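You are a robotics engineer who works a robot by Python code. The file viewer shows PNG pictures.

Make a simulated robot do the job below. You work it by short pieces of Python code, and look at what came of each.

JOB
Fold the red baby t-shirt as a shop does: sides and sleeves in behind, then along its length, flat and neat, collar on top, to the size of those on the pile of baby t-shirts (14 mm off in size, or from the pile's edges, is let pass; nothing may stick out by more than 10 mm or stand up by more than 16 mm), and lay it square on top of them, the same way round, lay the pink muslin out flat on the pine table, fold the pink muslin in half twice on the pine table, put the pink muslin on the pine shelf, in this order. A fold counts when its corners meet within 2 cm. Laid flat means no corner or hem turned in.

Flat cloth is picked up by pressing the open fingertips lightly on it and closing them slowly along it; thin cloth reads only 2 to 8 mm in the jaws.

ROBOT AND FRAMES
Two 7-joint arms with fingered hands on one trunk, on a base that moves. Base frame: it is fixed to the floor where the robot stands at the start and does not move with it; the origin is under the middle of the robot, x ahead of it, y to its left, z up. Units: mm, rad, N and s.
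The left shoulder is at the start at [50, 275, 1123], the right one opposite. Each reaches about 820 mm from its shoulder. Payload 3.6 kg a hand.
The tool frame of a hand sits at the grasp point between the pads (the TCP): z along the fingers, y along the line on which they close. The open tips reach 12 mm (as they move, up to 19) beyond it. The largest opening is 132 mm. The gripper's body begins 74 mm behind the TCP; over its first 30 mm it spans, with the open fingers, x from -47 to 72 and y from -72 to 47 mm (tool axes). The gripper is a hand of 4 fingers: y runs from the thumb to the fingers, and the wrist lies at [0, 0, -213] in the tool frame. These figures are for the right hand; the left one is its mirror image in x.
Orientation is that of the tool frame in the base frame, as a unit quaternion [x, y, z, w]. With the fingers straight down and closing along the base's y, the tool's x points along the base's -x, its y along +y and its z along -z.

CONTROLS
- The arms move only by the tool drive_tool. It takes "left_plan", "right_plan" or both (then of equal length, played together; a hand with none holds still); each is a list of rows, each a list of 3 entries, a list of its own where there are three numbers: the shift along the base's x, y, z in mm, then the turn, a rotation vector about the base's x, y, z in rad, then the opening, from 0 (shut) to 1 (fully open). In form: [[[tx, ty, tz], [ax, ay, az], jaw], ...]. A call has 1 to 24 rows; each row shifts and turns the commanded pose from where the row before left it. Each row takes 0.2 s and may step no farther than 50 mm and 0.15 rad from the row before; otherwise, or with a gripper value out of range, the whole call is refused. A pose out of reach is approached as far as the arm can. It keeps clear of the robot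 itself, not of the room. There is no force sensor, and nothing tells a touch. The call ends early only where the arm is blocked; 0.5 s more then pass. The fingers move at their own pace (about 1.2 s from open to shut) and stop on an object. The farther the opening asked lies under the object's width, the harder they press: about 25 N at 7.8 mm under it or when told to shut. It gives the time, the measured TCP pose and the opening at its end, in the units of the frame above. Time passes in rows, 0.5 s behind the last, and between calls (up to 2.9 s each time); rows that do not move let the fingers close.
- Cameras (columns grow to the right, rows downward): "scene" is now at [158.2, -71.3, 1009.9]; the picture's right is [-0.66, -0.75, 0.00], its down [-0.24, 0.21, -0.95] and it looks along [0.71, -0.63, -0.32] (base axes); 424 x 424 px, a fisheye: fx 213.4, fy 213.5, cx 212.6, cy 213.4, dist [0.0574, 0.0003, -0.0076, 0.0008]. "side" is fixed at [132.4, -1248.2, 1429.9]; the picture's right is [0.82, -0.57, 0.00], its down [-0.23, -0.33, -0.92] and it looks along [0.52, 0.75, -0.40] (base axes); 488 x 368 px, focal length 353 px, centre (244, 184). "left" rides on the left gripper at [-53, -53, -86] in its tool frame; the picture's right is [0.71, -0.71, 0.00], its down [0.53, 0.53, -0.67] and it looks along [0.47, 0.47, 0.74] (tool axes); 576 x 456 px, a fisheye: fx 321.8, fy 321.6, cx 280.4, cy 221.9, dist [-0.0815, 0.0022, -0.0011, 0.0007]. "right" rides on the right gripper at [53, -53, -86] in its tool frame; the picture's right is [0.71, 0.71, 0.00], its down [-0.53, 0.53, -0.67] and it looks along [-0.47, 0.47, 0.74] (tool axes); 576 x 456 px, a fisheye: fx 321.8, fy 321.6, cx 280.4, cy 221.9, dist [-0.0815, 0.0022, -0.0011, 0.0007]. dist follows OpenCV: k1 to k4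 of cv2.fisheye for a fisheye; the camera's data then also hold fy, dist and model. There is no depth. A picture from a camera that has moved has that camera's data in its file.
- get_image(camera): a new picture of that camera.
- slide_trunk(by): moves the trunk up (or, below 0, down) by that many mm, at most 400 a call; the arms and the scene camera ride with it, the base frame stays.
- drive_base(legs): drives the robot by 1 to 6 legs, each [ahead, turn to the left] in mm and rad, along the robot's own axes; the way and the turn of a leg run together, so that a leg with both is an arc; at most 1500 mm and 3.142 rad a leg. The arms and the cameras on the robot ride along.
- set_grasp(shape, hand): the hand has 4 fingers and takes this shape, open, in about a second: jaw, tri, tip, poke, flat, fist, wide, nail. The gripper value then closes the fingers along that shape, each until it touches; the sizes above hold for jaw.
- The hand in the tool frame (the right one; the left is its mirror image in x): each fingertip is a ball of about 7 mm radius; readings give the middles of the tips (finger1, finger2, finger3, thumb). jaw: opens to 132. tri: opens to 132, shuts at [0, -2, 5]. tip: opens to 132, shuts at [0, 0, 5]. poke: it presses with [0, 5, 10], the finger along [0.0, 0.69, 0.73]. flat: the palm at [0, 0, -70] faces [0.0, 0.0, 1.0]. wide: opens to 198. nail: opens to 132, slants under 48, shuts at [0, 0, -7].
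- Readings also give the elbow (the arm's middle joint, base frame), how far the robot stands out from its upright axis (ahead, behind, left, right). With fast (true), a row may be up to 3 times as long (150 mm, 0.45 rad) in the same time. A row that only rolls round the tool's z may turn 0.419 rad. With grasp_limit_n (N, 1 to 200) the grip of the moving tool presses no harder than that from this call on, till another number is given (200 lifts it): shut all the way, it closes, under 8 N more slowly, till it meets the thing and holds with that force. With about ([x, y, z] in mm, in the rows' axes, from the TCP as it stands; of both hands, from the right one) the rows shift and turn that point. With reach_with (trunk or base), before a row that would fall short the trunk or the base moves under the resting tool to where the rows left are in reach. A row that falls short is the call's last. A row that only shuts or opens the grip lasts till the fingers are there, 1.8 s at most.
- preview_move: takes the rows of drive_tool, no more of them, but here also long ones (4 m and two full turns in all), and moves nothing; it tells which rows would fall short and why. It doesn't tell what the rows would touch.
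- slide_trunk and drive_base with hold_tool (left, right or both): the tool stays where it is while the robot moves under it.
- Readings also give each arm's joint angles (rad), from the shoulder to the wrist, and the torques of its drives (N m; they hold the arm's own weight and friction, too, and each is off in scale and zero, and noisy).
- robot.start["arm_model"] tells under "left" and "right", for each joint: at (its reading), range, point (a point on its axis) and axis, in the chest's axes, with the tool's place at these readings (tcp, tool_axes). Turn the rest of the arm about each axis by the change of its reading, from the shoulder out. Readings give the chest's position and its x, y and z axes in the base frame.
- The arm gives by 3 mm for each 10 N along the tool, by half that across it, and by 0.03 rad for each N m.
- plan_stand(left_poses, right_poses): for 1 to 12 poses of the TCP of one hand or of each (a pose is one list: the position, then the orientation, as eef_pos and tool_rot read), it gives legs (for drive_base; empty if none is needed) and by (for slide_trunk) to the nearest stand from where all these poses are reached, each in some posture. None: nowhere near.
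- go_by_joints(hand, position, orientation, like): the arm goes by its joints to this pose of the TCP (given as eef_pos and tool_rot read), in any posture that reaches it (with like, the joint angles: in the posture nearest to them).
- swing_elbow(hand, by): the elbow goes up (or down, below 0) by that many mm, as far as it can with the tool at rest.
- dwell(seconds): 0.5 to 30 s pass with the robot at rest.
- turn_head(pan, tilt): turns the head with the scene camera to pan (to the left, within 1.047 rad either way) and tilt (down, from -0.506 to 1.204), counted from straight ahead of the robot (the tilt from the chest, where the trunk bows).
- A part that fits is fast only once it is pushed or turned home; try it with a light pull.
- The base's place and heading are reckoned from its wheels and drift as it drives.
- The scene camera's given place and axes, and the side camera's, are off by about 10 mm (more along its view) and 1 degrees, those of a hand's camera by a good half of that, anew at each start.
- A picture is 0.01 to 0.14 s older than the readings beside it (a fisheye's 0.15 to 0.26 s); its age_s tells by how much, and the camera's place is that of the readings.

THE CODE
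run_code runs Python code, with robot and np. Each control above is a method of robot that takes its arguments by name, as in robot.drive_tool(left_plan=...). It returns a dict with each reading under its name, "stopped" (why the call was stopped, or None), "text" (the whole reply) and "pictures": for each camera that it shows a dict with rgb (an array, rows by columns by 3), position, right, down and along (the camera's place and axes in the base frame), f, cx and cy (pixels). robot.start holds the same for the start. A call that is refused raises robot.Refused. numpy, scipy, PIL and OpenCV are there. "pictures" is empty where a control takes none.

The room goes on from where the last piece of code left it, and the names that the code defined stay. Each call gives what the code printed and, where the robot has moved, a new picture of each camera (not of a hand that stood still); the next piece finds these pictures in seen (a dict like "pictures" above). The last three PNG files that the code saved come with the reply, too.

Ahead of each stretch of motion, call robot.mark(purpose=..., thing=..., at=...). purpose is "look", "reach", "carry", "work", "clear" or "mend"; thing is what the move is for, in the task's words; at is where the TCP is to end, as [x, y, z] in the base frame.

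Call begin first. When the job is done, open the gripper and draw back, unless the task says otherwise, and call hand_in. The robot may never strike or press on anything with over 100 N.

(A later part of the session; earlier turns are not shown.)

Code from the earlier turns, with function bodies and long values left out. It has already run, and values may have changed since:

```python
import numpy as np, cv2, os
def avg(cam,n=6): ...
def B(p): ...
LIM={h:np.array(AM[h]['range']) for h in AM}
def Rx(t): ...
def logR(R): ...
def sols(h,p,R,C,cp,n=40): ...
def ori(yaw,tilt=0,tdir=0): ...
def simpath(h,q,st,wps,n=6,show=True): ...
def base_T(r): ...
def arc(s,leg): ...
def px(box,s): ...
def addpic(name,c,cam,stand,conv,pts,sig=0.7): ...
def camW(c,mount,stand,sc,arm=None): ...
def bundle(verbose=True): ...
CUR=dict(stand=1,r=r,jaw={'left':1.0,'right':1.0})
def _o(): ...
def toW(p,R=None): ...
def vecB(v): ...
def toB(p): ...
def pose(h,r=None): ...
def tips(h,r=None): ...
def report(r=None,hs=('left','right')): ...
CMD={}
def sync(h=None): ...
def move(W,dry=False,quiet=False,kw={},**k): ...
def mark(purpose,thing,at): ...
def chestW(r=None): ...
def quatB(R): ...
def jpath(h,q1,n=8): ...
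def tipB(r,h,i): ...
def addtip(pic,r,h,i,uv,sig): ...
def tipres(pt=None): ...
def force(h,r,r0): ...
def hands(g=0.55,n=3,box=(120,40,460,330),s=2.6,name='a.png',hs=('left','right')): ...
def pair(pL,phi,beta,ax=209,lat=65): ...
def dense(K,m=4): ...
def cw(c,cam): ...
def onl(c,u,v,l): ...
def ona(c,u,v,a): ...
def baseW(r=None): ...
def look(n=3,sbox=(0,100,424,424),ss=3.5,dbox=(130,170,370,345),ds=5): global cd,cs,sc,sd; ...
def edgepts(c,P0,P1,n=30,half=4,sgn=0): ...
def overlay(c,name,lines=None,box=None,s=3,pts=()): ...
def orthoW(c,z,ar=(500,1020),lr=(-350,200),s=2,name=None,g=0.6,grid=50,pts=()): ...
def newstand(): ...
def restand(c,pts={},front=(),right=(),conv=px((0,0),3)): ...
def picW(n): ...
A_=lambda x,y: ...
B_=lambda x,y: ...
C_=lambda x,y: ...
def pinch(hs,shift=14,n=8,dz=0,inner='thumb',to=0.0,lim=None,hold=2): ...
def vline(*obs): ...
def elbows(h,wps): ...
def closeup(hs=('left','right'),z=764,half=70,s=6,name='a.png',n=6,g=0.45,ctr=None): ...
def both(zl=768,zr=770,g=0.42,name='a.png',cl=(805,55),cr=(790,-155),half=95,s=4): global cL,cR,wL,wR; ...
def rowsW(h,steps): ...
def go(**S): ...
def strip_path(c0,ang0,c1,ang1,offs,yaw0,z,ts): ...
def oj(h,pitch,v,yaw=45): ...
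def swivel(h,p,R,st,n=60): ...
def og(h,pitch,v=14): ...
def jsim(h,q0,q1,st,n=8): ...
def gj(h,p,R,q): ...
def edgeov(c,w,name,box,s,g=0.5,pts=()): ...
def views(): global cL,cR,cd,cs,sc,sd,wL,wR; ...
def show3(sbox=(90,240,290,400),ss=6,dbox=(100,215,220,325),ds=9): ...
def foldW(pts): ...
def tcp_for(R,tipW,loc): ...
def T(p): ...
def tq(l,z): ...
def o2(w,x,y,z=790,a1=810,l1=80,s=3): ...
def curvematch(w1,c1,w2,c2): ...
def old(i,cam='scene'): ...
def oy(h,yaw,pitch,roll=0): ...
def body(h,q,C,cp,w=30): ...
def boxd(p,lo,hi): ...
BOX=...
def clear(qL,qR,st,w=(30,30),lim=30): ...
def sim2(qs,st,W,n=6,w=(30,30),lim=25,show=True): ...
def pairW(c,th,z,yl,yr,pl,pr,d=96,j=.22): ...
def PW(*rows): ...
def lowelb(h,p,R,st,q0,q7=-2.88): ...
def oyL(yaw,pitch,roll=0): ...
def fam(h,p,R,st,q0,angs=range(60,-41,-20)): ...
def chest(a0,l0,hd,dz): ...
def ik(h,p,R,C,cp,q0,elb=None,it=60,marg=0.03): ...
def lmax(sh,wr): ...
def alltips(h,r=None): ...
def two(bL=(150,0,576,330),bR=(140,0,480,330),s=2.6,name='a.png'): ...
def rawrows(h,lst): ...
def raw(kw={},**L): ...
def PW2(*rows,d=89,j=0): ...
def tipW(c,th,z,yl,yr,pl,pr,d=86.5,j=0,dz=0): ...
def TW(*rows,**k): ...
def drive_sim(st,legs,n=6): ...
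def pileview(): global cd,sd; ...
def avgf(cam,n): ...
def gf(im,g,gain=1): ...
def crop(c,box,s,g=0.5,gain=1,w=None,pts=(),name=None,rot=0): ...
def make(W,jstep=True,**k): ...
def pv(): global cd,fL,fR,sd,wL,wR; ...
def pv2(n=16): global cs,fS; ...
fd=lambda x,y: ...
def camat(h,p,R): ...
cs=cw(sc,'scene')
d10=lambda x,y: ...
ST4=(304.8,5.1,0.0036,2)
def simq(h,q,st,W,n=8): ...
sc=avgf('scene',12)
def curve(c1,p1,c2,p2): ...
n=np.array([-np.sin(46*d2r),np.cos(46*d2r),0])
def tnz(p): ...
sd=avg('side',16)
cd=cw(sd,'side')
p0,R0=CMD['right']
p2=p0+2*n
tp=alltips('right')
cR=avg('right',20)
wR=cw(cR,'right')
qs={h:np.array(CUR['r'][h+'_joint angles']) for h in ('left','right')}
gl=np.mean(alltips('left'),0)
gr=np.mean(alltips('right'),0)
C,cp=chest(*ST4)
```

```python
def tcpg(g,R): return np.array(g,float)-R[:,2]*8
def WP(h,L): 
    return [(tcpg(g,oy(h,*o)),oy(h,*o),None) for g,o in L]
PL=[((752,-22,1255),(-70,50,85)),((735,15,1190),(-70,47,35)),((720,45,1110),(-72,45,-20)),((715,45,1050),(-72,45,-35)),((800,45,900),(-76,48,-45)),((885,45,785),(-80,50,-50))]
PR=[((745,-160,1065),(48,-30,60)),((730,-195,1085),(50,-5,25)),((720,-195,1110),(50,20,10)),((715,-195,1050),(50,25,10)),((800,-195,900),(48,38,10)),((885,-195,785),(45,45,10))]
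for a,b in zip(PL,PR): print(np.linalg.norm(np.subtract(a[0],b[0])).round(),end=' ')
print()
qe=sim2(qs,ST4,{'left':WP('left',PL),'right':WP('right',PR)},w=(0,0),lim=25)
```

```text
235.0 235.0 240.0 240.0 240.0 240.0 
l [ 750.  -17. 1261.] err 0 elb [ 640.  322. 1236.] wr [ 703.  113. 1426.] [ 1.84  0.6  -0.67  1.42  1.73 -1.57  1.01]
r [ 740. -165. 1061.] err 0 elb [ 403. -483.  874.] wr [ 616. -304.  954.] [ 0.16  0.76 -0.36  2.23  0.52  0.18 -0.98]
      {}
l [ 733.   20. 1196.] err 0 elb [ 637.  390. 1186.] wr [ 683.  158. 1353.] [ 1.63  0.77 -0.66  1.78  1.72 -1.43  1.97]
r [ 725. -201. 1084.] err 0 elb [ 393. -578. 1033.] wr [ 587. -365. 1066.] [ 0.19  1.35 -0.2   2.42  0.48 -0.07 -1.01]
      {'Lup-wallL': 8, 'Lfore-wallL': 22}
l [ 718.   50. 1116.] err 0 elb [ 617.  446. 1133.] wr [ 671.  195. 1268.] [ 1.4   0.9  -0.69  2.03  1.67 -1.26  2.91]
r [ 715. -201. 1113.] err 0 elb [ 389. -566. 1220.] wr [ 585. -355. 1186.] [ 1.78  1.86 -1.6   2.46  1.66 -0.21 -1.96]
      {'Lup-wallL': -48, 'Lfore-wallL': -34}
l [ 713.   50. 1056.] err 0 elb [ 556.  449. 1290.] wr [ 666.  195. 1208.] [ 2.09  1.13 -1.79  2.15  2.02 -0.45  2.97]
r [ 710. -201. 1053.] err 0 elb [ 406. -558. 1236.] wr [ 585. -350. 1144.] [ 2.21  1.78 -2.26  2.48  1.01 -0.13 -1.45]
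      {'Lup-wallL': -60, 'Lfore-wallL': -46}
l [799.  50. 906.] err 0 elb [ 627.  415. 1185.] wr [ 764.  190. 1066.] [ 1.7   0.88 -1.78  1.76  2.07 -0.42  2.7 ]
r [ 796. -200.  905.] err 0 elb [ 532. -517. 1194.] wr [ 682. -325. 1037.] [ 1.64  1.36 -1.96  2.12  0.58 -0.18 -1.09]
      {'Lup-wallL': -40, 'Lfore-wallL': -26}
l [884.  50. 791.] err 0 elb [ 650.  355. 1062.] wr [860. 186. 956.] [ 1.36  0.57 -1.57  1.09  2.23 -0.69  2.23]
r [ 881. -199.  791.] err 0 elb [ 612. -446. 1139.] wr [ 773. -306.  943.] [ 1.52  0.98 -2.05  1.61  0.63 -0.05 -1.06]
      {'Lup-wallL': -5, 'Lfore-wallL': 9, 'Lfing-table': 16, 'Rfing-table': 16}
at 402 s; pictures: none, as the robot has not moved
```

```python
def tryL(PL,q=None,st=ST4):
    EL,QS,E,WR=simq('left',qs['left'] if q is None else q,st,WP('left',PL)); print('L max elb l %.0f'%EL[:,1].max(),'min z %.0f'%EL[:,2].min(),'err %.0f'%E,'end',EL[-1].round(),QS[-1].round(2),'max q7 %.2f'%QS[:,6].max(),'min|q6| %.2f'%np.abs(QS[:,5]).min(),'minq6 %.2f'%QS[:,5].min()); return QS[-1]
def tryR(PR,q=None,st=ST4):
    EL,QS,E,WR=simq('right',qs['right'] if q is None else q,st,WP('right',PR)); print('R min elb l %.0f'%EL[:,1].min(),'min z %.0f'%EL[:,2].min(),'err %.0f'%E,'end',EL[-1].round(),QS[-1].round(2),'min q7 %.2f'%QS[:,6].min(),'min|q6| %.2f'%np.abs(QS[:,5]).min(),'max q4 %.2f'%QS[:,3].max()); return QS[-1]
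for a,l,yw,pt,ro in [(780,10,-45,30,20),(780,10,-60,30,20),(780,-10,-60,45,20),(800,0,-70,40,20),(800,0,-50,15,20),(800,0,-70,15,20),(820,10,-60,40,10)]:
    print(a,l,yw,pt,ro,end=' ')
    tryL([((766+(a-766)/3,-35,1250),(-70+(yw+70)/3,50+(pt-50)/3,90)),((766+(a-766)*2/3,(l-35)/2,1180),(-70+(yw+70)*2/3,50+(pt-50)*2/3,55)),((a,l,1085),(yw,pt,ro))])
for a,l,yw,pt,ro in [(800,-240,45,20,20),(800,-240,30,30,20),(800,-240,45,35,20),(800,-240,20,20,0),(820,-230,40,30,10)]:
    print(a,l,yw,pt,ro,end=' ')
    tryR([((767+(a-767)/3,-170,1060),(46+(yw-46)/3,-54+(pt+54)/3,90+(ro-90)/3)),((767+(a-767)*2/3,-220,1075),(46+(yw-46)*2/3,-54+(pt+54)*2/3,90+(ro-90)*2/3)),((a,l,1085),(yw,pt,ro))])
```

```text
780 10 -45 30 20 L max elb l 404 min z 1065 err 0 end [ 635.  404. 1065.] [ 1.25  0.7  -0.72  2.16  0.89 -1.29  2.79] max q7 2.79 min|q6| 1.27 minq6 -1.58
780 10 -60 30 20 L max elb l 423 min z 1056 err 0 end [ 624.  423. 1056.] [ 1.19  0.74 -0.65  2.05  1.19 -1.1   2.4 ] max q7 2.40 min|q6| 1.10 minq6 -1.58
780 -10 -60 45 20 L max elb l 383 min z 1119 err 0 end [ 647.  383. 1119.] [ 1.44  0.68 -0.79  1.87  1.36 -1.28  2.41] max q7 2.41 min|q6| 1.28 minq6 -1.59
800 0 -70 40 20 L max elb l 397 min z 1094 err 0 end [ 641.  397. 1094.] [ 1.34  0.7  -0.72  1.77  1.5  -1.19  2.07] max q7 2.07 min|q6| 1.19 minq6 -1.59
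800 0 -50 15 20 L max elb l 403 min z 981 err 0 end [609. 399. 981.] [ 0.98  0.59 -0.59  2.14  0.7  -1.04  2.57] max q7 2.57 min|q6| 1.04 minq6 -1.57
800 0 -70 15 20 L max elb l 418 min z 993 err 0 end [606. 418. 993.] [ 0.99  0.65 -0.54  1.93  1.35 -0.84  1.95] max q7 1.95 min|q6| 0.84 minq6 -1.57
820 10 -60 40 10 L max elb l 398 min z 1096 err 0 end [ 641.  398. 1096.] [ 1.35  0.71 -0.73  1.8   1.35 -1.2   2.43] max q7 2.43 min|q6| 1.20 minq6 -1.59
800 -240 45 20 20 R min elb l -579 min z 837 err 0 end [ 427. -545. 1255.] [ 2.28  1.68 -2.35  2.19  0.37  0.07 -0.56] min q7 -0.91 min|q6| 0.00 max q4 2.24
800 -240 30 30 20 R min elb l -572 min z 835 err 0 end [ 469. -564. 1125.] [ 0.88  1.47 -0.47  2.28  1.22 -0.91 -1.34] min q7 -1.34 min|q6| 0.01 max q4 2.38
800 -240 45 35 20 R min elb l -579 min z 837 err 0 end [ 437. -515. 1302.] [ 2.55  1.52 -2.53  2.1  -0.7   0.28  0.67] min q7 -0.94 min|q6| 0.00 max q4 2.27
800 -240 20 20 0 R min elb l -556 min z 834 err 0 end [ 481. -555. 1063.] [ 0.7   1.29 -0.32  2.42  0.77 -1.09 -1.41] min q7 -1.41 min|q6| 0.03 max q4 2.44
820 -230 40 30 10 R min elb l -575 min z 837 err 0 end [ 462. -553. 1204.] [ 1.51  1.62 -1.3   2.14  1.57 -0.49 -1.85] min q7 -1.85 min|q6| 0.01 max q4 2.26
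at 402 s; pictures: none, as the robot has not moved
```

```python
print(toW([0,0,0]),toW([100,0,0]),BOX)
print([k for k in CUR['r'].keys()])
print(CUR['r']['text'])
im=crop(sd,(0,0,488,368),2,0.6,w=cd,pts=[(a,l,0) for a in (-300,-200,-100,0,100,200,300) for l in (-300,0,300,450)],name='a.png')
```

```text
[-1.27 -2.55  0.  ] [81.06 54.21  0.  ] {'table': ([576, -1500, 734], [1172, 441, 759.5]), 'wallL': ([-999, 458, 0], [1300, 900, 3000]), 'wallB': ([1188, -2000, 0], [1500, 900, 3000]), 'shelf': ([956, -273, 1097], [1188, 260, 1119]), 'brL': ([995, 175, 1075], [1188, 205, 1097]), 'brLv': ([1166, 175, 980], [1188, 205, 1097]), 'brR': ([995, -225, 1075], [1188, -195, 1097]), 'brRv': ([1166, -225, 980], [1188, -195, 1097]), 'pile': ([991, 52, 759], [1141, 228, 816]), 'poster': ([965, -700, 759], [1188, -335, 1080])}
['stopped', 'text', 't', 'left_eef_pos', 'left_tool_rot', 'left_gripper_width', 'left_shape', 'left_fingertips', 'left_joint angles', 'left_joint torques', 'left_elbow', 'right_eef_pos', 'right_tool_rot', 'right_gripper_width', 'right_shape', 'right_fingertips', 'right_joint angles', 'right_joint torques', 'right_elbow', "right joints allow a turn about the tool's z of", 'trunk travel left (down, up)', 'robot x, y, heading', 'stands out', 'chest position', 'chest axes', 'head pan, tilt', 'pictures']
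t: 400.2
left_eef_pos: [606.4, -469.0, 1293.0]
left_tool_rot: [0.938, -0.039, -0.073, 0.335]
left_gripper_width: 0.0
left_shape: jaw
left_fingertips: [[-8.5, -0.4, 5.6], [0.3, 7.8, 7.7], [6.2, 0.4, 9.9], [-0.2, -4.8, 7.4]]
left_joint angles: [1.936, 0.508, -0.658, 1.236, 1.693, -1.599, 0.257]
left_joint torques: [12.43, 4.0, 3.86, -1.03, -0.06, 0.41, 0.08]
left_elbow: [690.0, -127.9, 1262.2]
right_eef_pos: [577.2, -509.3, 1040.8]
right_tool_rot: [0.092, 0.297, 0.449, 0.838]
right_gripper_width: 0.0
right_shape: jaw
right_fingertips: [[7.5, 0.2, 9.7], [0.3, 5.4, 10.3], [-7.4, -0.6, 11.0], [-0.1, -7.0, 7.6]]
right_joint angles: [0.367, 0.414, -0.644, 1.791, 0.539, 0.747, -0.789]
right_joint torques: [8.04, 1.21, 4.03, 4.1, 0.07, 0.51, 0.0]
right_elbow: [167.8, -575.0, 839.9]
right joints allow a turn about the tool's z of: [4.189, -3.142]
trunk travel left (down, up): [-386.0, 290.0]
robot x, y, heading: [256.3, -167.4, -0.6]
stands out: [490.0, 260.0, 360.0, 460.0]
chest position: [262.8, -175.1, 1109.0]
chest axes: [[0.824, -0.5648, -0.0448], [0.5654, 0.8248, 0.0], [0.0369, -0.0253, 0.999]]
head pan, tilt: [-0.199, 0.649]
at 402 s; pictures: a.png
```

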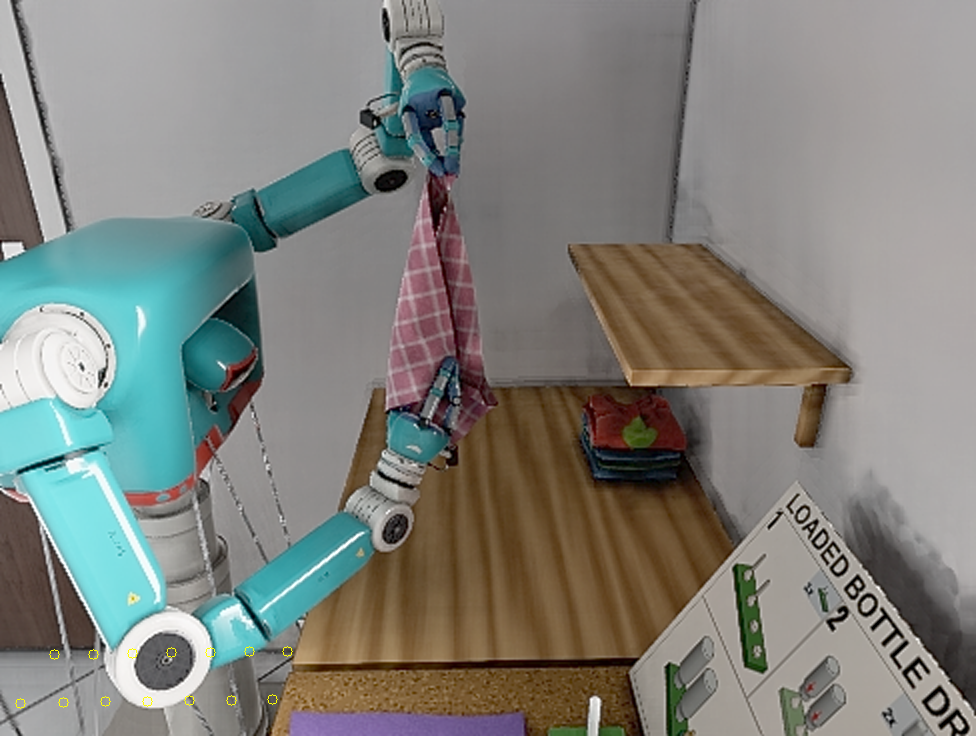

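```python
legs=[[-142,0.52],[-142,-0.5236]]
path=drive_sim(ST4,legs,n=5); print(np.round(path[-1],2))
for st in path: print(np.round(st,2),clear(qs['left'],qs['right'],np.array(st),(0,0),40))
ST5=path[-1]; off=np.array([ST5[0]-ST4[0],ST5[1]-ST4[1],0]); print(gl+off,gr+off)
lc=-95
PL=[((515,-85,1255),(-66,48,90)),((535,-30,1185),(-60,45,50)),((545,lc+120,1090),(-55,42,15)),((545,lc+120,950),(-60,45,-10)),((560,lc+120,835),(-70,48,-35)),((590,lc+120,800),(-75,50,-45))]
PR=[((515,-225,1070),(60,-35,65)),((535,-243,1080),(70,0,35)),((545,lc-120,1090),(60,25,15)),((545,lc-120,950),(52,35,10)),((560,lc-120,835),(48,42,10)),((590,lc-120,800),(48,45,10))]
for a,b in zip(PL,PR): print(np.linalg.norm(np.subtract(a[0],b[0])).round(),end=' ')
print()
qe=sim2(qs,ST5,{'left':WP('left',PL),'right':WP('right',PR)},w=(0,0),lim=25)
```

```text
[ 33.52 -67.85   0.     2.  ]
[276.44   3.52   0.11   2.  ] {}
[248.4   -0.99   0.21   2.  ] {}
[220.99  -8.39   0.32   2.  ] {'Lup-wallL': 37}
[194.48 -18.6    0.42   2.  ] {'Lup-wallL': 26, 'Lfore-wallL': 40}
[169.18 -31.5    0.52   2.  ] {'Lup-wallL': 22, 'Lfore-wallL': 36}
[143.88 -44.39   0.42   2.  ] {}
[117.36 -54.57   0.31   2.  ] {}
[ 89.93 -61.92   0.21   2.  ] {}
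[ 61.88 -66.36   0.1    2.  ] {}
[ 33.52 -67.85   0.     2.  ] {}
[ 494.41 -122.8  1287.69] [ 496.18 -163.08 1048.34]
232.0 237.0 240.0 240.0 240.0 240.0 
l [ 513.  -80. 1261.] err 0 elb [ 371.  254. 1231.] wr [ 454.   51. 1421.] [ 1.82  0.61 -0.67  1.37  1.68 -1.54  0.91]
r [ 512. -231. 1065.] err 0 elb [ 201. -567.  920.] wr [ 424. -383.  942.] [ 0.44  0.87 -0.57  1.93  0.51  0.54 -0.67]
      {}
l [ 532.  -25. 1191.] err 0 elb [ 366.  324. 1175.] wr [ 456.  106. 1343.] [ 1.58  0.78 -0.67  1.66  1.6  -1.41  1.69]
r [ 532. -251. 1080.] err 0 elb [ 226. -623. 1106.] wr [ 459. -452. 1080.] [ 0.99  1.38 -0.99  1.9   0.13  0.49 -0.36]
      {}
l [ 542.   30. 1095.] err 0 elb [ 336.  390. 1105.] wr [ 450.  161. 1239.] [ 1.27  0.94 -0.66  1.91  1.46 -1.23  2.34]
r [ 541. -221. 1093.] err 0 elb [ 239. -585. 1245.] wr [ 444. -390. 1184.] [ 1.9   1.42 -1.8   2.01 -0.52  0.26  0.26]
      {'Lup-wallL': 8, 'Lfore-wallL': 22}
l [542.  30. 956.] err 0 elb [ 317.  396. 1027.] wr [ 466.  162. 1108.] [ 1.01  0.88 -0.75  1.92  1.32 -1.09  2.59]
r [ 541. -220.  955.] err 0 elb [ 289. -532. 1261.] wr [ 432. -359. 1078.] [ 2.01  1.16 -2.27  2.07 -0.63 -0.13  0.33]
      {'Lup-wallL': 2, 'Lfore-wallL': 16}
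l [558.  30. 841.] err 0 elb [309. 373. 974.] wr [ 509.  165. 1001.] [ 0.89  0.75 -0.82  1.66  1.38 -1.01  2.58]
r [ 556. -219.  840.] err 0 elb [ 346. -481. 1214.] wr [ 449. -338.  984.] [ 1.84  0.91 -2.35  1.91 -0.58 -0.28  0.33]
      {'Lup-wallL': 8, 'Lfore-wallL': 22}
l [589.  30. 806.] err 0 elb [325. 342. 968.] wr [553. 163. 971.] [ 0.93  0.64 -0.84  1.39  1.47 -1.05  2.48]
r [ 586. -219.  806.] err 0 elb [ 362. -468. 1182.] wr [ 484. -332.  958.] [ 1.74  0.83 -2.28  1.72 -0.6  -0.16  0.35]
      {}
at 402 s; pictures: none, as the robot has not moved
```

```python
q2=sim2(qs,ST5,{'left':WP('left',PL[:2]),'right':WP('right',PR[:2])},w=(0,0),lim=25,show=False)
qq={}
for h,P_ in (('left',PL),('right',PR)):
    w=WP(h,P_[1:2])[0]; F=fam(h,w[0],w[1],ST5,q2[h],angs=(80,60,45,30,20))
    for o in F: print(h,o)
    qq[h]=F[-2][2]
qe=sim2(qq,ST5,{'left':WP('left',PL[2:]),'right':WP('right',PR[2:])},w=(0,0),lim=25)
```

```text
left (80, array([ 339.,  347., 1231.]), array([ 1.78,  0.94, -1.01,  1.67,  1.82, -1.16,  1.66]))
left (60, array([ 367.,  323., 1172.]), array([ 1.58,  0.78, -0.66,  1.66,  1.59, -1.42,  1.7 ]))
left (45, array([ 382.,  292., 1133.]), array([ 1.48,  0.62, -0.44,  1.65,  1.42, -1.62,  1.68]))
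left (30, array([ 390.,  251., 1101.]), array([ 1.42,  0.44, -0.24,  1.65,  1.25, -1.81,  1.63]))
left (20, array([ 391.,  220., 1084.]), array([ 1.4 ,  0.32, -0.11,  1.65,  1.12, -1.93,  1.58]))
right (80, array([ 224., -621., 1066.]), array([ 0.8 ,  1.29, -0.71,  1.89, -0.23,  0.5 , -0.05]))
right (60, array([ 225., -595.,  986.]), array([ 0.6 ,  1.03, -0.32,  1.88, -0.85,  0.67,  0.44]))
right (45, array([ 232., -560.,  936.]), array([ 0.55,  0.82, -0.12,  1.88, -1.13,  0.86,  0.63]))
right (30, array([ 241., -514.,  899.]), array([ 0.54,  0.61,  0.05,  1.87, -1.33,  1.07,  0.72]))
right (20, array([ 250., -479.,  881.]), array([ 0.55,  0.48,  0.16,  1.88, -1.44,  1.22,  0.75]))
l [ 542.   30. 1095.] err 0 elb [359. 290. 997.] wr [ 450.  161. 1239.] [ 1.07  0.45 -0.15  1.9   1.11 -1.77  2.18]
r [ 541. -221. 1093.] err 0 elb [ 292. -542.  991.] wr [ 444. -390. 1184.] [ 0.83  0.83 -0.18  1.98 -1.68  1.2   0.95]
      {}
l [542.  30. 956.] err 0 elb [302. 289. 906.] wr [ 466.  162. 1108.] [ 0.76  0.37 -0.2   1.9   0.98 -1.65  2.34]
r [ 541. -220.  955.] err 0 elb [ 256. -545.  943.] wr [ 433. -359. 1078.] [ 0.64  0.8  -0.37  2.05 -2.    1.14  0.97]
      {}
l [558.  30. 841.] err 0 elb [273. 273. 872.] wr [ 509.  165. 1001.] [ 0.64  0.29 -0.22  1.64  0.95 -1.54  2.35]
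r [ 556. -219.  840.] err 0 elb [ 241. -525.  908.] wr [ 449. -338.  984.] [ 0.56  0.71 -0.52  1.9  -2.19  1.06  0.94]
      {}
l [589.  30. 806.] err 0 elb [293. 258. 886.] wr [553. 163. 971.] [ 0.72  0.25 -0.22  1.37  0.97 -1.5   2.31]
r [ 586. -219.  806.] err 0 elb [ 259. -506.  908.] wr [ 484. -332.  958.] [ 0.62  0.65 -0.57  1.71 -2.17  1.03  0.84]
      {}
at 402 s; pictures: none, as the robot has not moved
```

```python
mark('carry','pink muslin',(492,-167,1041))
r=robot.drive_base(legs=legs); CUR['r']=r; sync(); print(r['stopped'],baseW()); report()
views(); overlay(cs,'a.png')
crop(sd,(0,0,488,368),2,0.6,w=cd,pts=alltips('left')+alltips('right'),name='b.png')
```

```text
None [ 36.61 -62.79  -0.  ]
t 405.5 stopped None
left tcp [ 498.1 -108.7 1292.3] z [ 0.21 -0.6  -0.77] y [ 0.42 -0.66  0.63] w 0.0 elb [ 374.  219. 1263.] q [ 1.94  0.5  -0.66  1.23  1.7  -1.61  0.26]
    tips [[0.3, 7.8, 7.7], [-0.1, -4.1, 7.8]] tq [12.62  4.26  3.89 -1.11 -0.03  0.44  0.  ]
right tcp [ 495.9 -158.8 1040.5] z [0.42 0.42 0.81] y [-0.9   0.09  0.42] w 0.0 elb [ 194. -442.  840.] q [ 0.36  0.41 -0.64  1.79  0.54  0.74 -0.79]
    tips [[0.3, 5.4, 10.3], [-0.3, -4.8, 8.1]] tq [ 8.98  1.15  3.92  3.74  0.05  0.6  -0.07]
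at 408 s; pictures: scene, right, left, side, a.png, b.png
```

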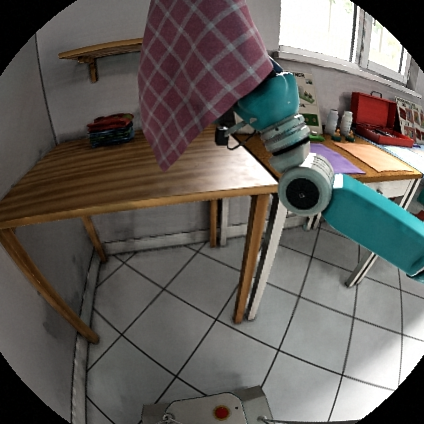

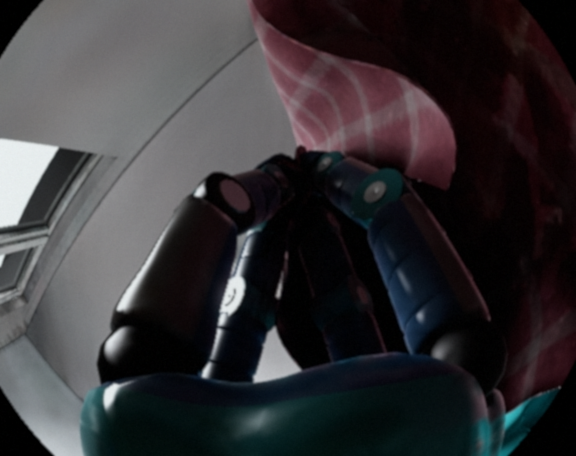

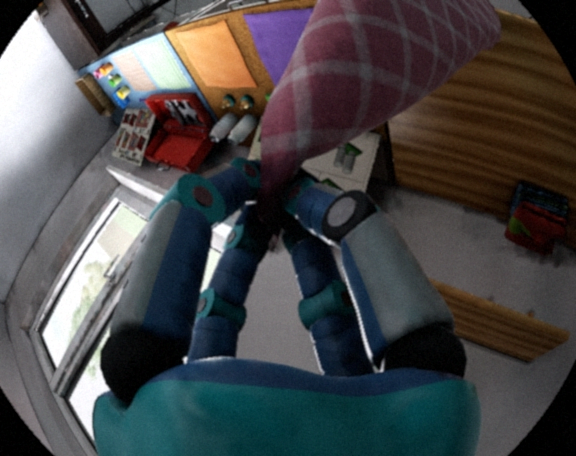

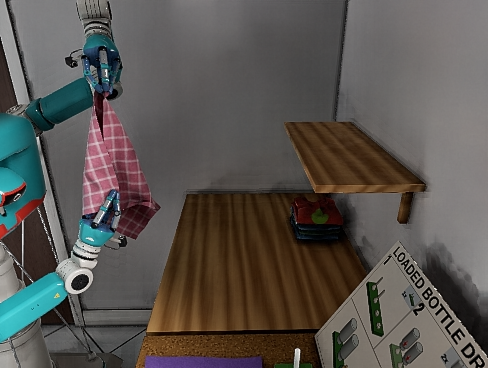

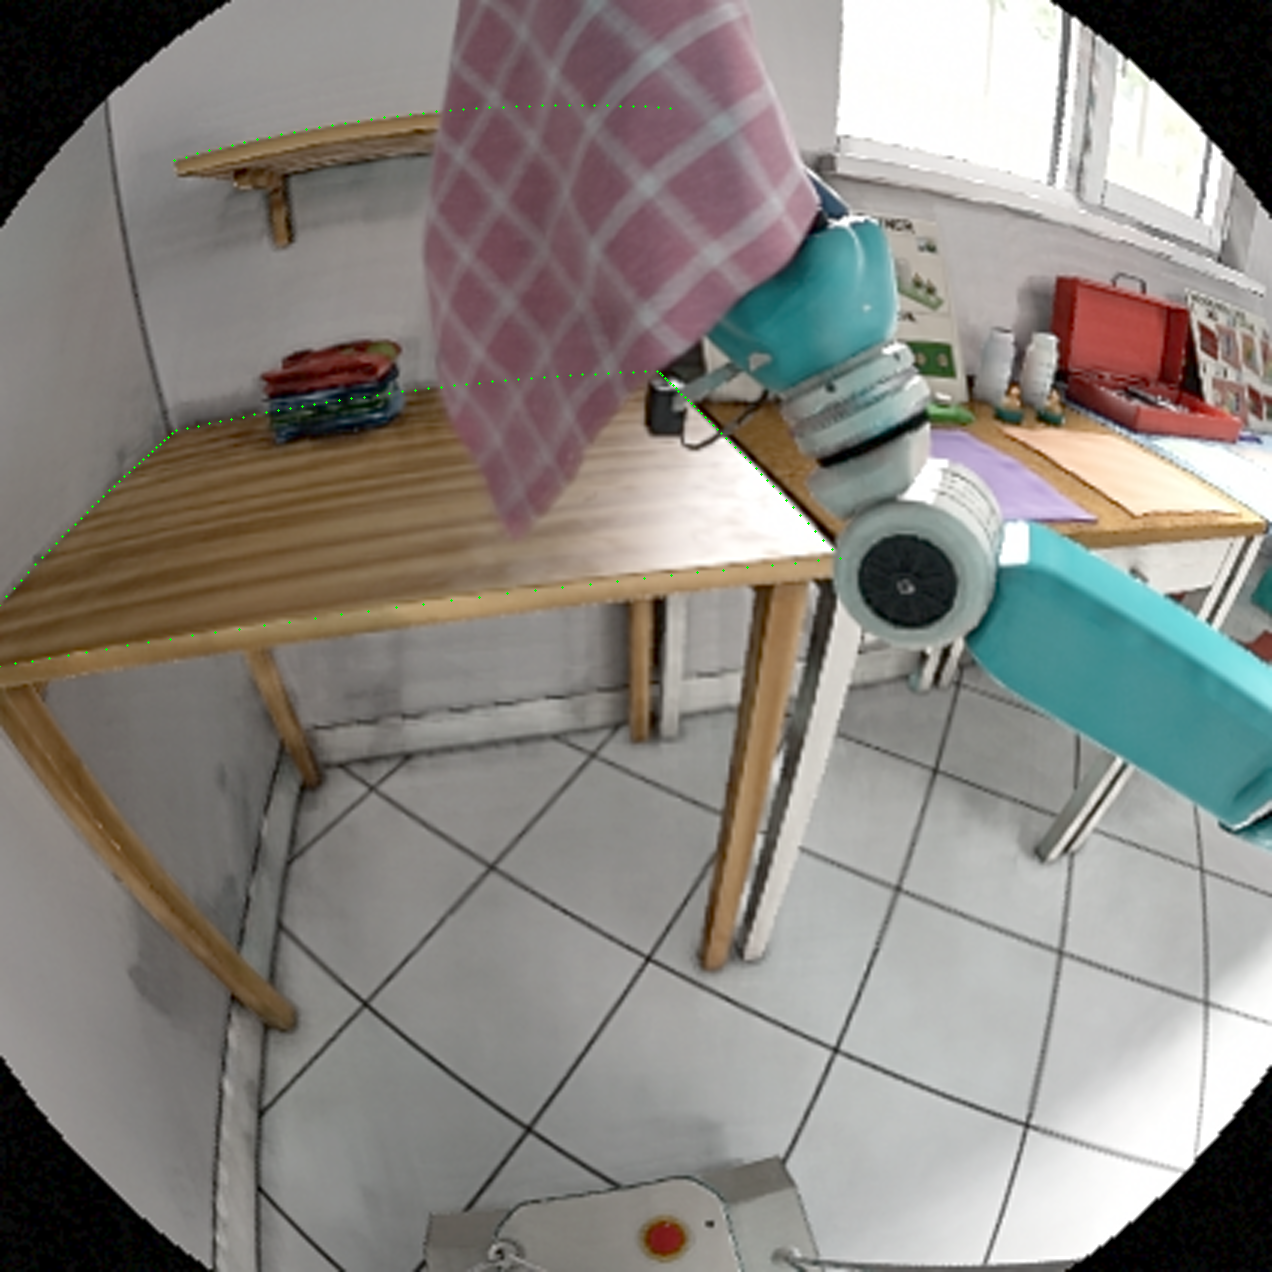

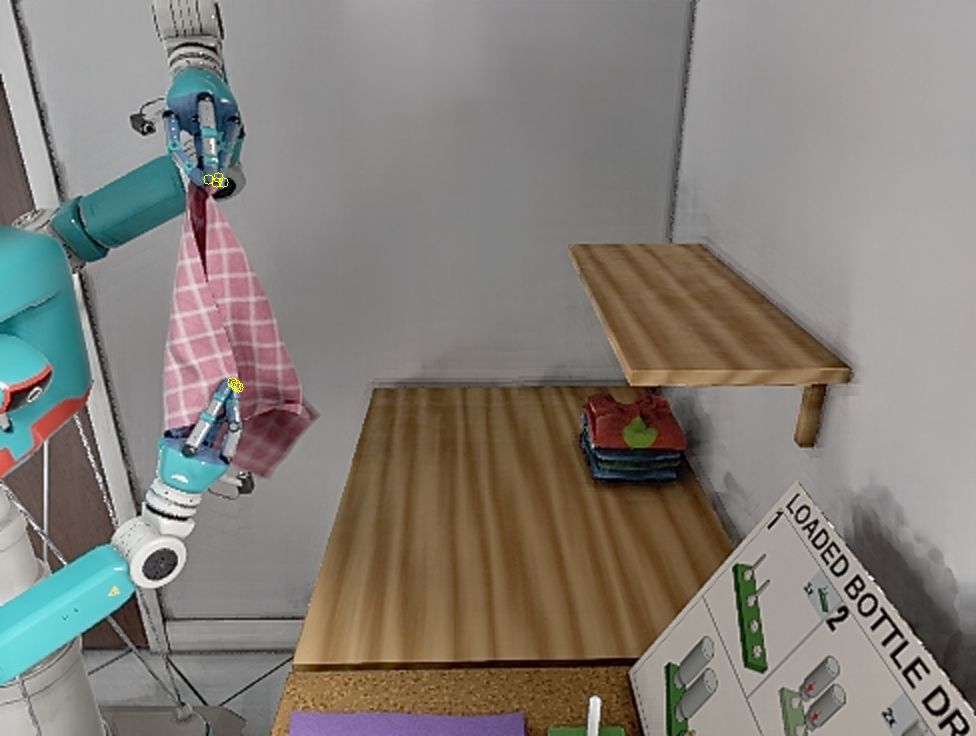

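```python
ST5=(36.6,-62.8,0.0,2)
qs={h:np.array(CUR['r'][h+'_joint angles']) for h in ('left','right')}
PL=[((517,-80,1255),(-66,48,90)),((535,-30,1185),(-60,45,50))]
PR=[((515,-220,1070),(60,-35,65)),((535,-243,1080),(70,0,35))]
EL,_,E,_=simq('left',qs['left'],ST5,WP('left',PL)); print(EL[:,1].max(),E)
if EL[:,1].max()<350:
    mark('work','pink muslin',WP('right',PR)[-1][0])
    move({'left':WP('left',PL),'right':WP('right',PR)},step=25,rstep=.12)
views()
crop(sd,(40,0,240,300),4,0.6,w=cd,pts=alltips('left')+alltips('right'),name='b.png')
```

```text
326.46849231426285 1.8096691631900822e-07
t 411.3 stopped None
left tcp [ 531.5  -24.8 1190.4] z [ 0.35 -0.61 -0.71] y [0.89 0.44 0.06] w 0.0 elb [ 378.  330. 1179.] q [ 1.58  0.78 -0.68  1.71  1.57 -1.41  1.75]
    tips [[0.3, 7.8, 7.7], [0.2, -6.5, 8.5]] tq [13.06  3.07  4.88 -1.53 -0.12  0.53  0.  ]
right tcp [ 532.3 -251.7 1079.4] z [ 0.34  0.94 -0.  ] y [-0.92  0.34 -0.17] w 0.0 elb [ 223. -619. 1108.] q [ 0.93  1.39 -0.93  1.92  0.09  0.5  -0.34]
    tips [[0.4, 7.3, 9.9], [0.2, -5.8, 8.0]] tq [ 9.86  6.76  7.45  0.12  0.4   0.25 -0.1 ]
at 412 s; pictures: scene, right, left, side, b.png
```

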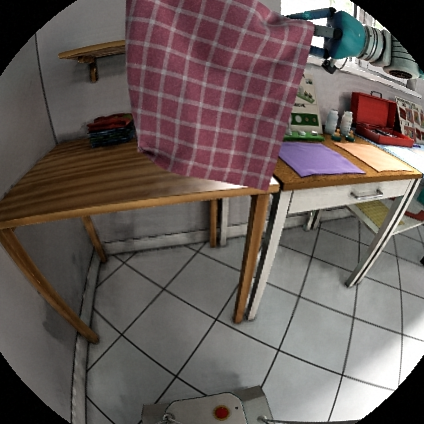

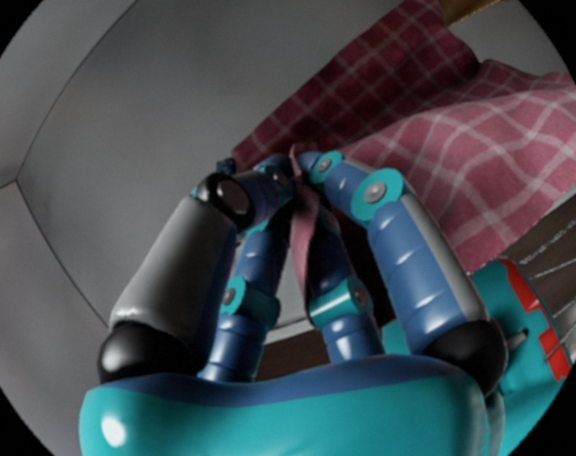

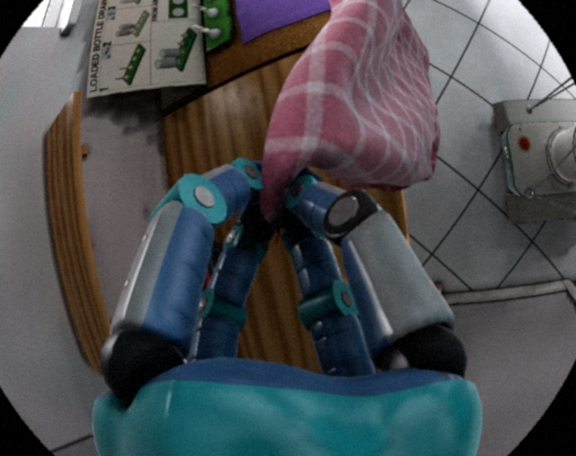

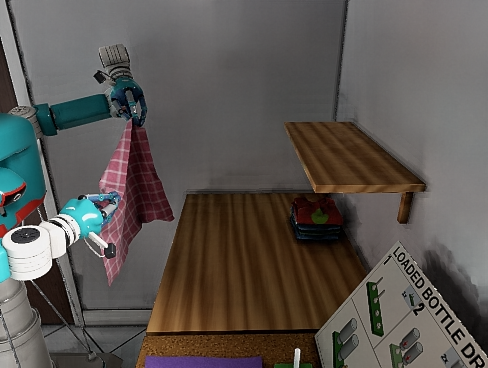

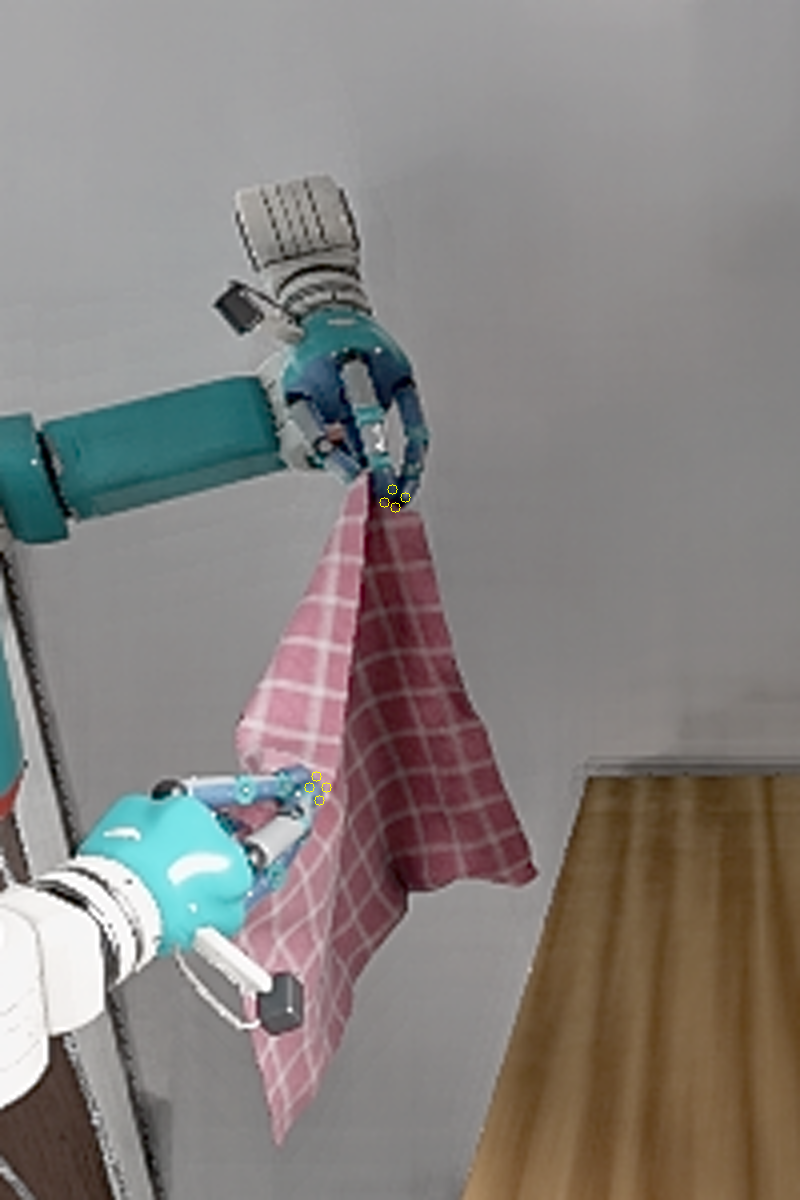

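```python
lc=-95
PL=[((545,lc+120,1090),(-55,42,10))]
PR=[((545,lc-120,1090),(60,25,12))]
mark('work','pink muslin',WP('right',PR)[-1][0])
r=robot.swing_elbow(hand='left',by=-75); CUR['r']=r; print(r['stopped'])
r=robot.swing_elbow(hand='right',by=-200); CUR['r']=r; print(r['stopped']); report()
qs={h:np.array(CUR['r'][h+'_joint angles']) for h in ('left','right')}
EL,QS,E,_=simq('left',qs['left'],ST5,WP('left',PL)); print(EL[:,1].max(),E,QS[-1].round(2))
if EL[:,1].max()<350 and E<1:
    move({'left':WP('left',PL),'right':WP('right',PR)},step=25,rstep=.12)
views()
crop(sd,(40,50,240,350),4,0.6,w=cd,pts=alltips('left')+alltips('right'),name='b.png')
crop(sc,(80,0,360,240),4,0.6,w=cs,pts=alltips('left')+alltips('right'),name='a.png')
```

```text
None
None
t 415.7 stopped None
left tcp [ 531.4  -25.1 1190.9] z [ 0.35 -0.61 -0.71] y [0.89 0.44 0.07] w 0.0 elb [ 398.  266. 1109.] q [ 1.43  0.47 -0.29  1.7   1.27 -1.77  1.69]
    tips [[0.3, 7.8, 7.7], [-0.6, -5.1, 8.1]] tq [12.57  3.35  3.3   0.18 -0.22  0.54  0.05]
right tcp [ 532.2 -250.8 1079.3] z [ 0.34  0.94 -0.  ] y [-0.93  0.33 -0.17] w 0.0 elb [ 237. -515.  907.] q [ 0.52  0.65  0.05  1.89 -1.28  1.06  0.69]
    tips [[0.4, 7.3, 9.9], [0.2, -5.8, 8.0]] tq [ 9.64  6.19  4.49  2.6   0.46 -0.46 -0.17]
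302.54699206796545 1.0037395008600218e-07 [ 1.08  0.49 -0.19  1.91  1.13 -1.73  2.31]
t 417.8 stopped None
left tcp [ 540.9   29.3 1095.9] z [ 0.43 -0.61 -0.67] y [ 0.45  0.79 -0.42] w 0.0 elb [ 366.  318. 1014.] q [ 1.09  0.54 -0.25  1.94  1.16 -1.68  2.35]
    tips [[0.3, 7.8, 7.7], [0.1, -5.8, 8.0]] tq [12.17  3.5   3.71  0.44 -0.08  0.48  0.  ]
right tcp [ 540.8 -221.7 1093.4] z [ 0.45  0.78 -0.42] y [-0.84  0.22 -0.49] w 0.0 elb [ 286. -547. 1000.] q [ 0.81  0.88 -0.19  2.   -1.65  1.16  0.89]
    tips [[0.4, 7.3, 9.9], [0.2, -5.8, 8.0]] tq [10.73  5.62  5.3   0.4   0.01 -0.56 -0.09]
at 419 s; pictures: scene, right, left, side, b.png, a.png
```

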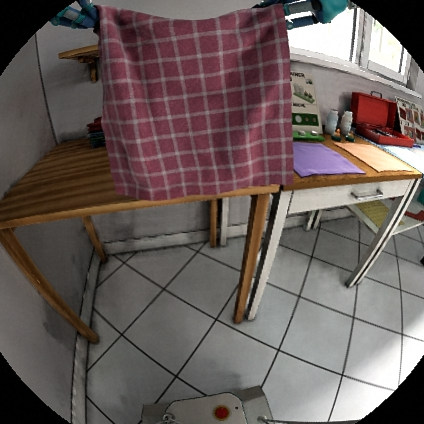

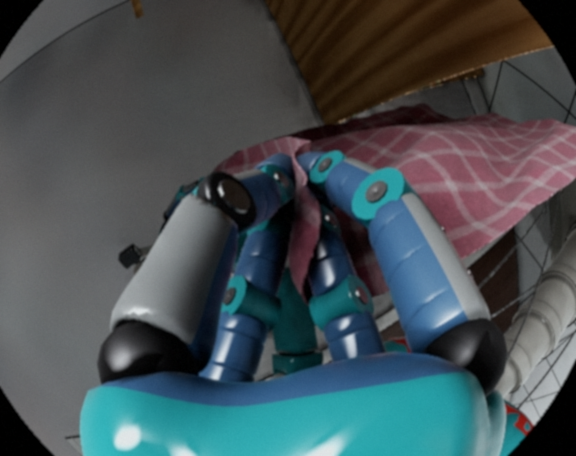

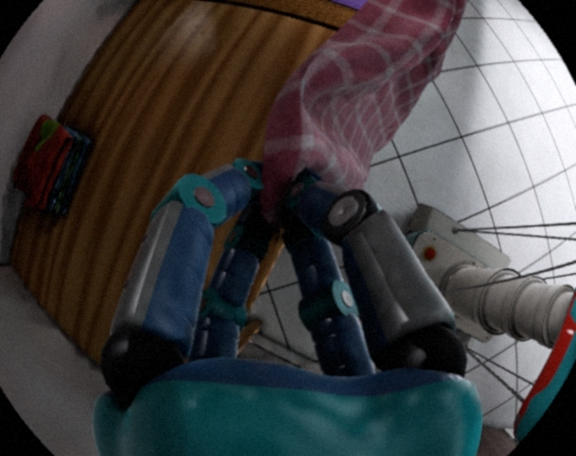

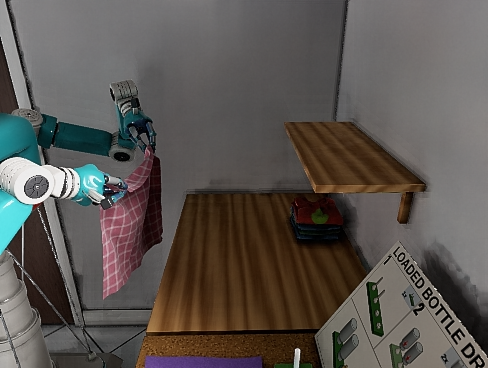

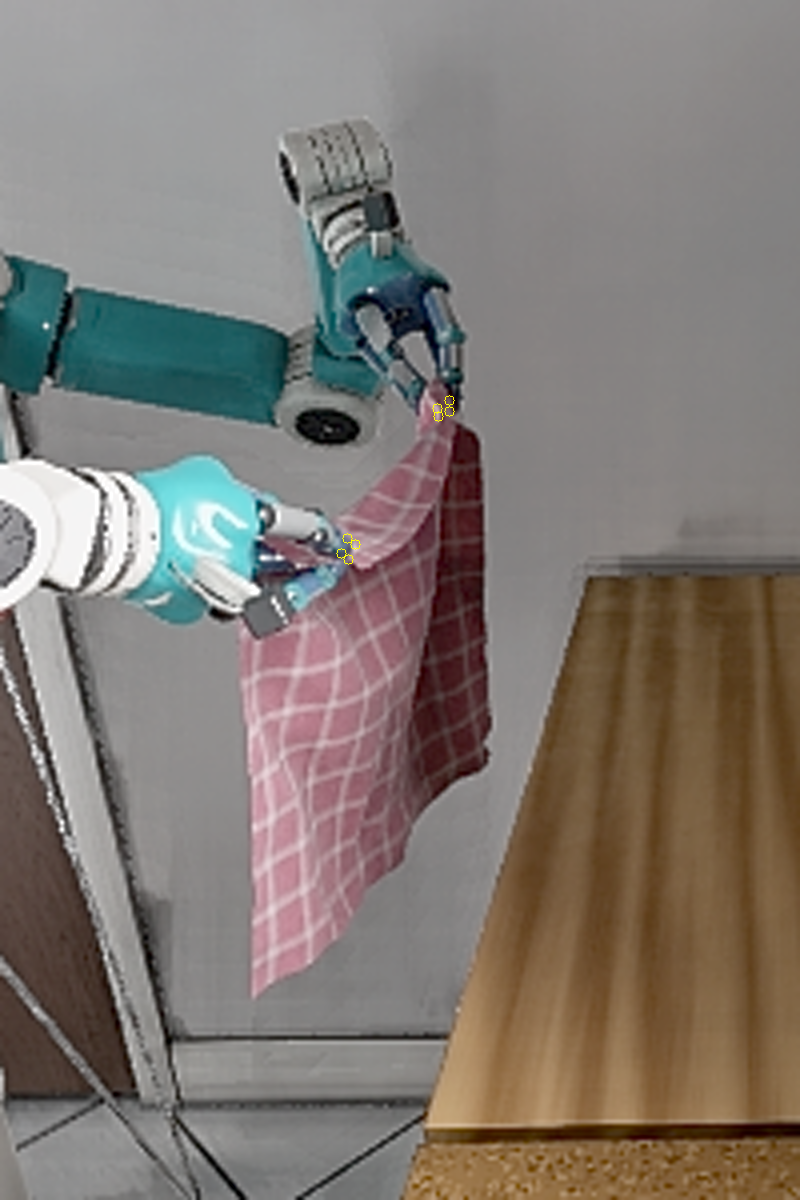

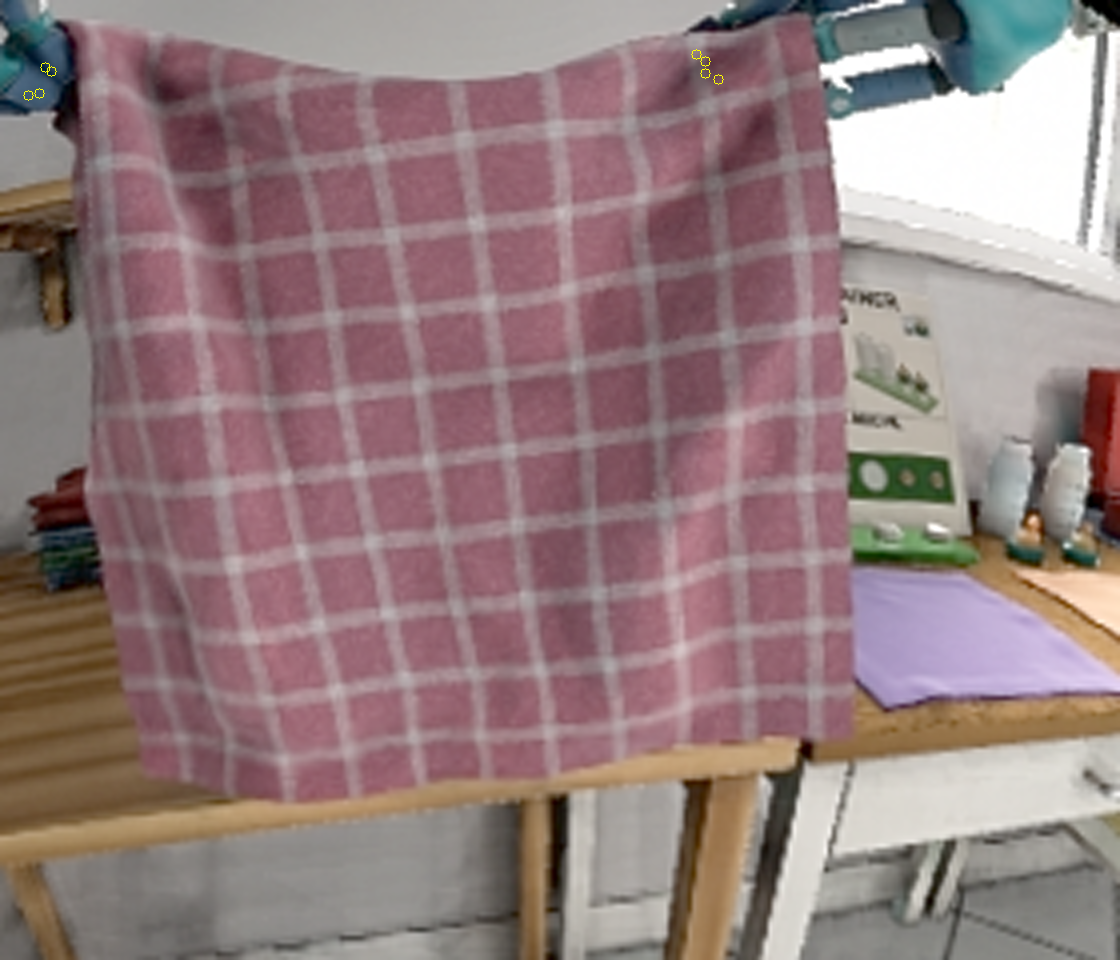

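```python
hw=129
PL=[((532,lc+hw,1045),(-64,44,-25)),((530,lc+hw,950),(-72,46,-45)),((560,lc+hw,860),(-78,48,-52)),((595,lc+hw,825),(-78,48,-52))]
PR=[((532,lc-hw,1045),(56,30,10)),((530,lc-hw,950),(52,36,5)),((560,lc-hw,860),(50,40,0)),((595,lc-hw,825),(50,40,0))]
qs={h:np.array(CUR['r'][h+'_joint angles']) for h in ('left','right')}
qe=sim2(qs,ST5,{'left':WP('left',PL),'right':WP('right',PR)},w=(0,0),lim=40)
EL,QS,E,_=simq('left',qs['left'],ST5,WP('left',PL)); print(EL[:,1].max(),E,QS[:,6].max())
```

```text
l [ 529.   39. 1051.] err 0 elb [345. 312. 971.] wr [ 462.  178. 1200.] [ 0.96  0.48 -0.17  1.91  1.21 -1.73  2.72]
r [ 528. -230. 1049.] err 0 elb [ 269. -560.  986.] wr [ 424. -384. 1157.] [ 0.74  0.91 -0.23  2.08 -1.75  1.17  0.96]
      {}
l [528.  39. 956.] err 0 elb [309. 310. 917.] wr [ 482.  181. 1110.] [ 0.78  0.43 -0.21  1.86  1.17 -1.67  2.79]
r [ 526. -229.  955.] err 0 elb [ 245. -559.  953.] wr [ 419. -366. 1081.] [ 0.61  0.88 -0.36  2.12 -1.96  1.12  0.91]
      {}
l [559.  39. 866.] err 0 elb [298. 300. 899.] wr [ 529.  180. 1026.] [ 0.72  0.39 -0.27  1.59  1.14 -1.55  2.58]
r [ 556. -229.  865.] err 0 elb [ 242. -541.  927.] wr [ 450. -355. 1003.] [ 0.57  0.8  -0.5   1.93 -2.07  1.02  0.73]
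      {}
l [594.  39. 831.] err 0 elb [308. 286. 906.] wr [564. 180. 991.] [ 0.77  0.35 -0.29  1.37  1.13 -1.47  2.43]
r [ 591. -229.  830.] err 0 elb [ 254. -522.  919.] wr [ 485. -355.  968.] [ 0.61  0.73 -0.54  1.74 -2.05  0.94  0.59]
      {}
315.23757549964364 9.754070626460774e-08 2.7891799915551125
at 419 s; pictures: none, as the robot has not moved
```

```python
mark('carry','pink muslin',WP('right',PR)[-1][0])
move({'left':WP('left',PL),'right':WP('right',PR)},step=28,rstep=.12)
views()
crop(sd,(60,130,260,368),4,0.6,w=cd,pts=alltips('left')+alltips('right'),name='b.png')
crop(sc,(60,80,360,320),4,0.6,w=cs,pts=alltips('left')+alltips('right'),name='a.png')
```

```text
t 423.2 stopped None
left tcp [592.2  39.  830.9] z [ 0.14 -0.65 -0.74] y [-0.27  0.7  -0.66] w 0.0 elb [308. 289. 906.] q [ 0.75  0.35 -0.29  1.4   1.11 -1.46  2.44]
    tips [[0.3, 7.8, 7.7], [0.1, -5.8, 8.0]] tq [12.32  3.02  2.77  3.21  0.22  0.25  0.02]
right tcp [ 590.7 -229.4  830.4] z [ 0.49  0.59 -0.64] y [-0.84  0.11 -0.54] w 0.0 elb [ 252. -520.  924.] q [ 0.6   0.73 -0.54  1.74 -2.05  0.93  0.58]
    tips [[0.4, 7.3, 9.9], [0.2, -5.8, 8.0]] tq [11.31  4.81  6.12  2.97  0.01 -0.26  0.01]
at 424 s; pictures: scene, right, left, side, b.png, a.png
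```

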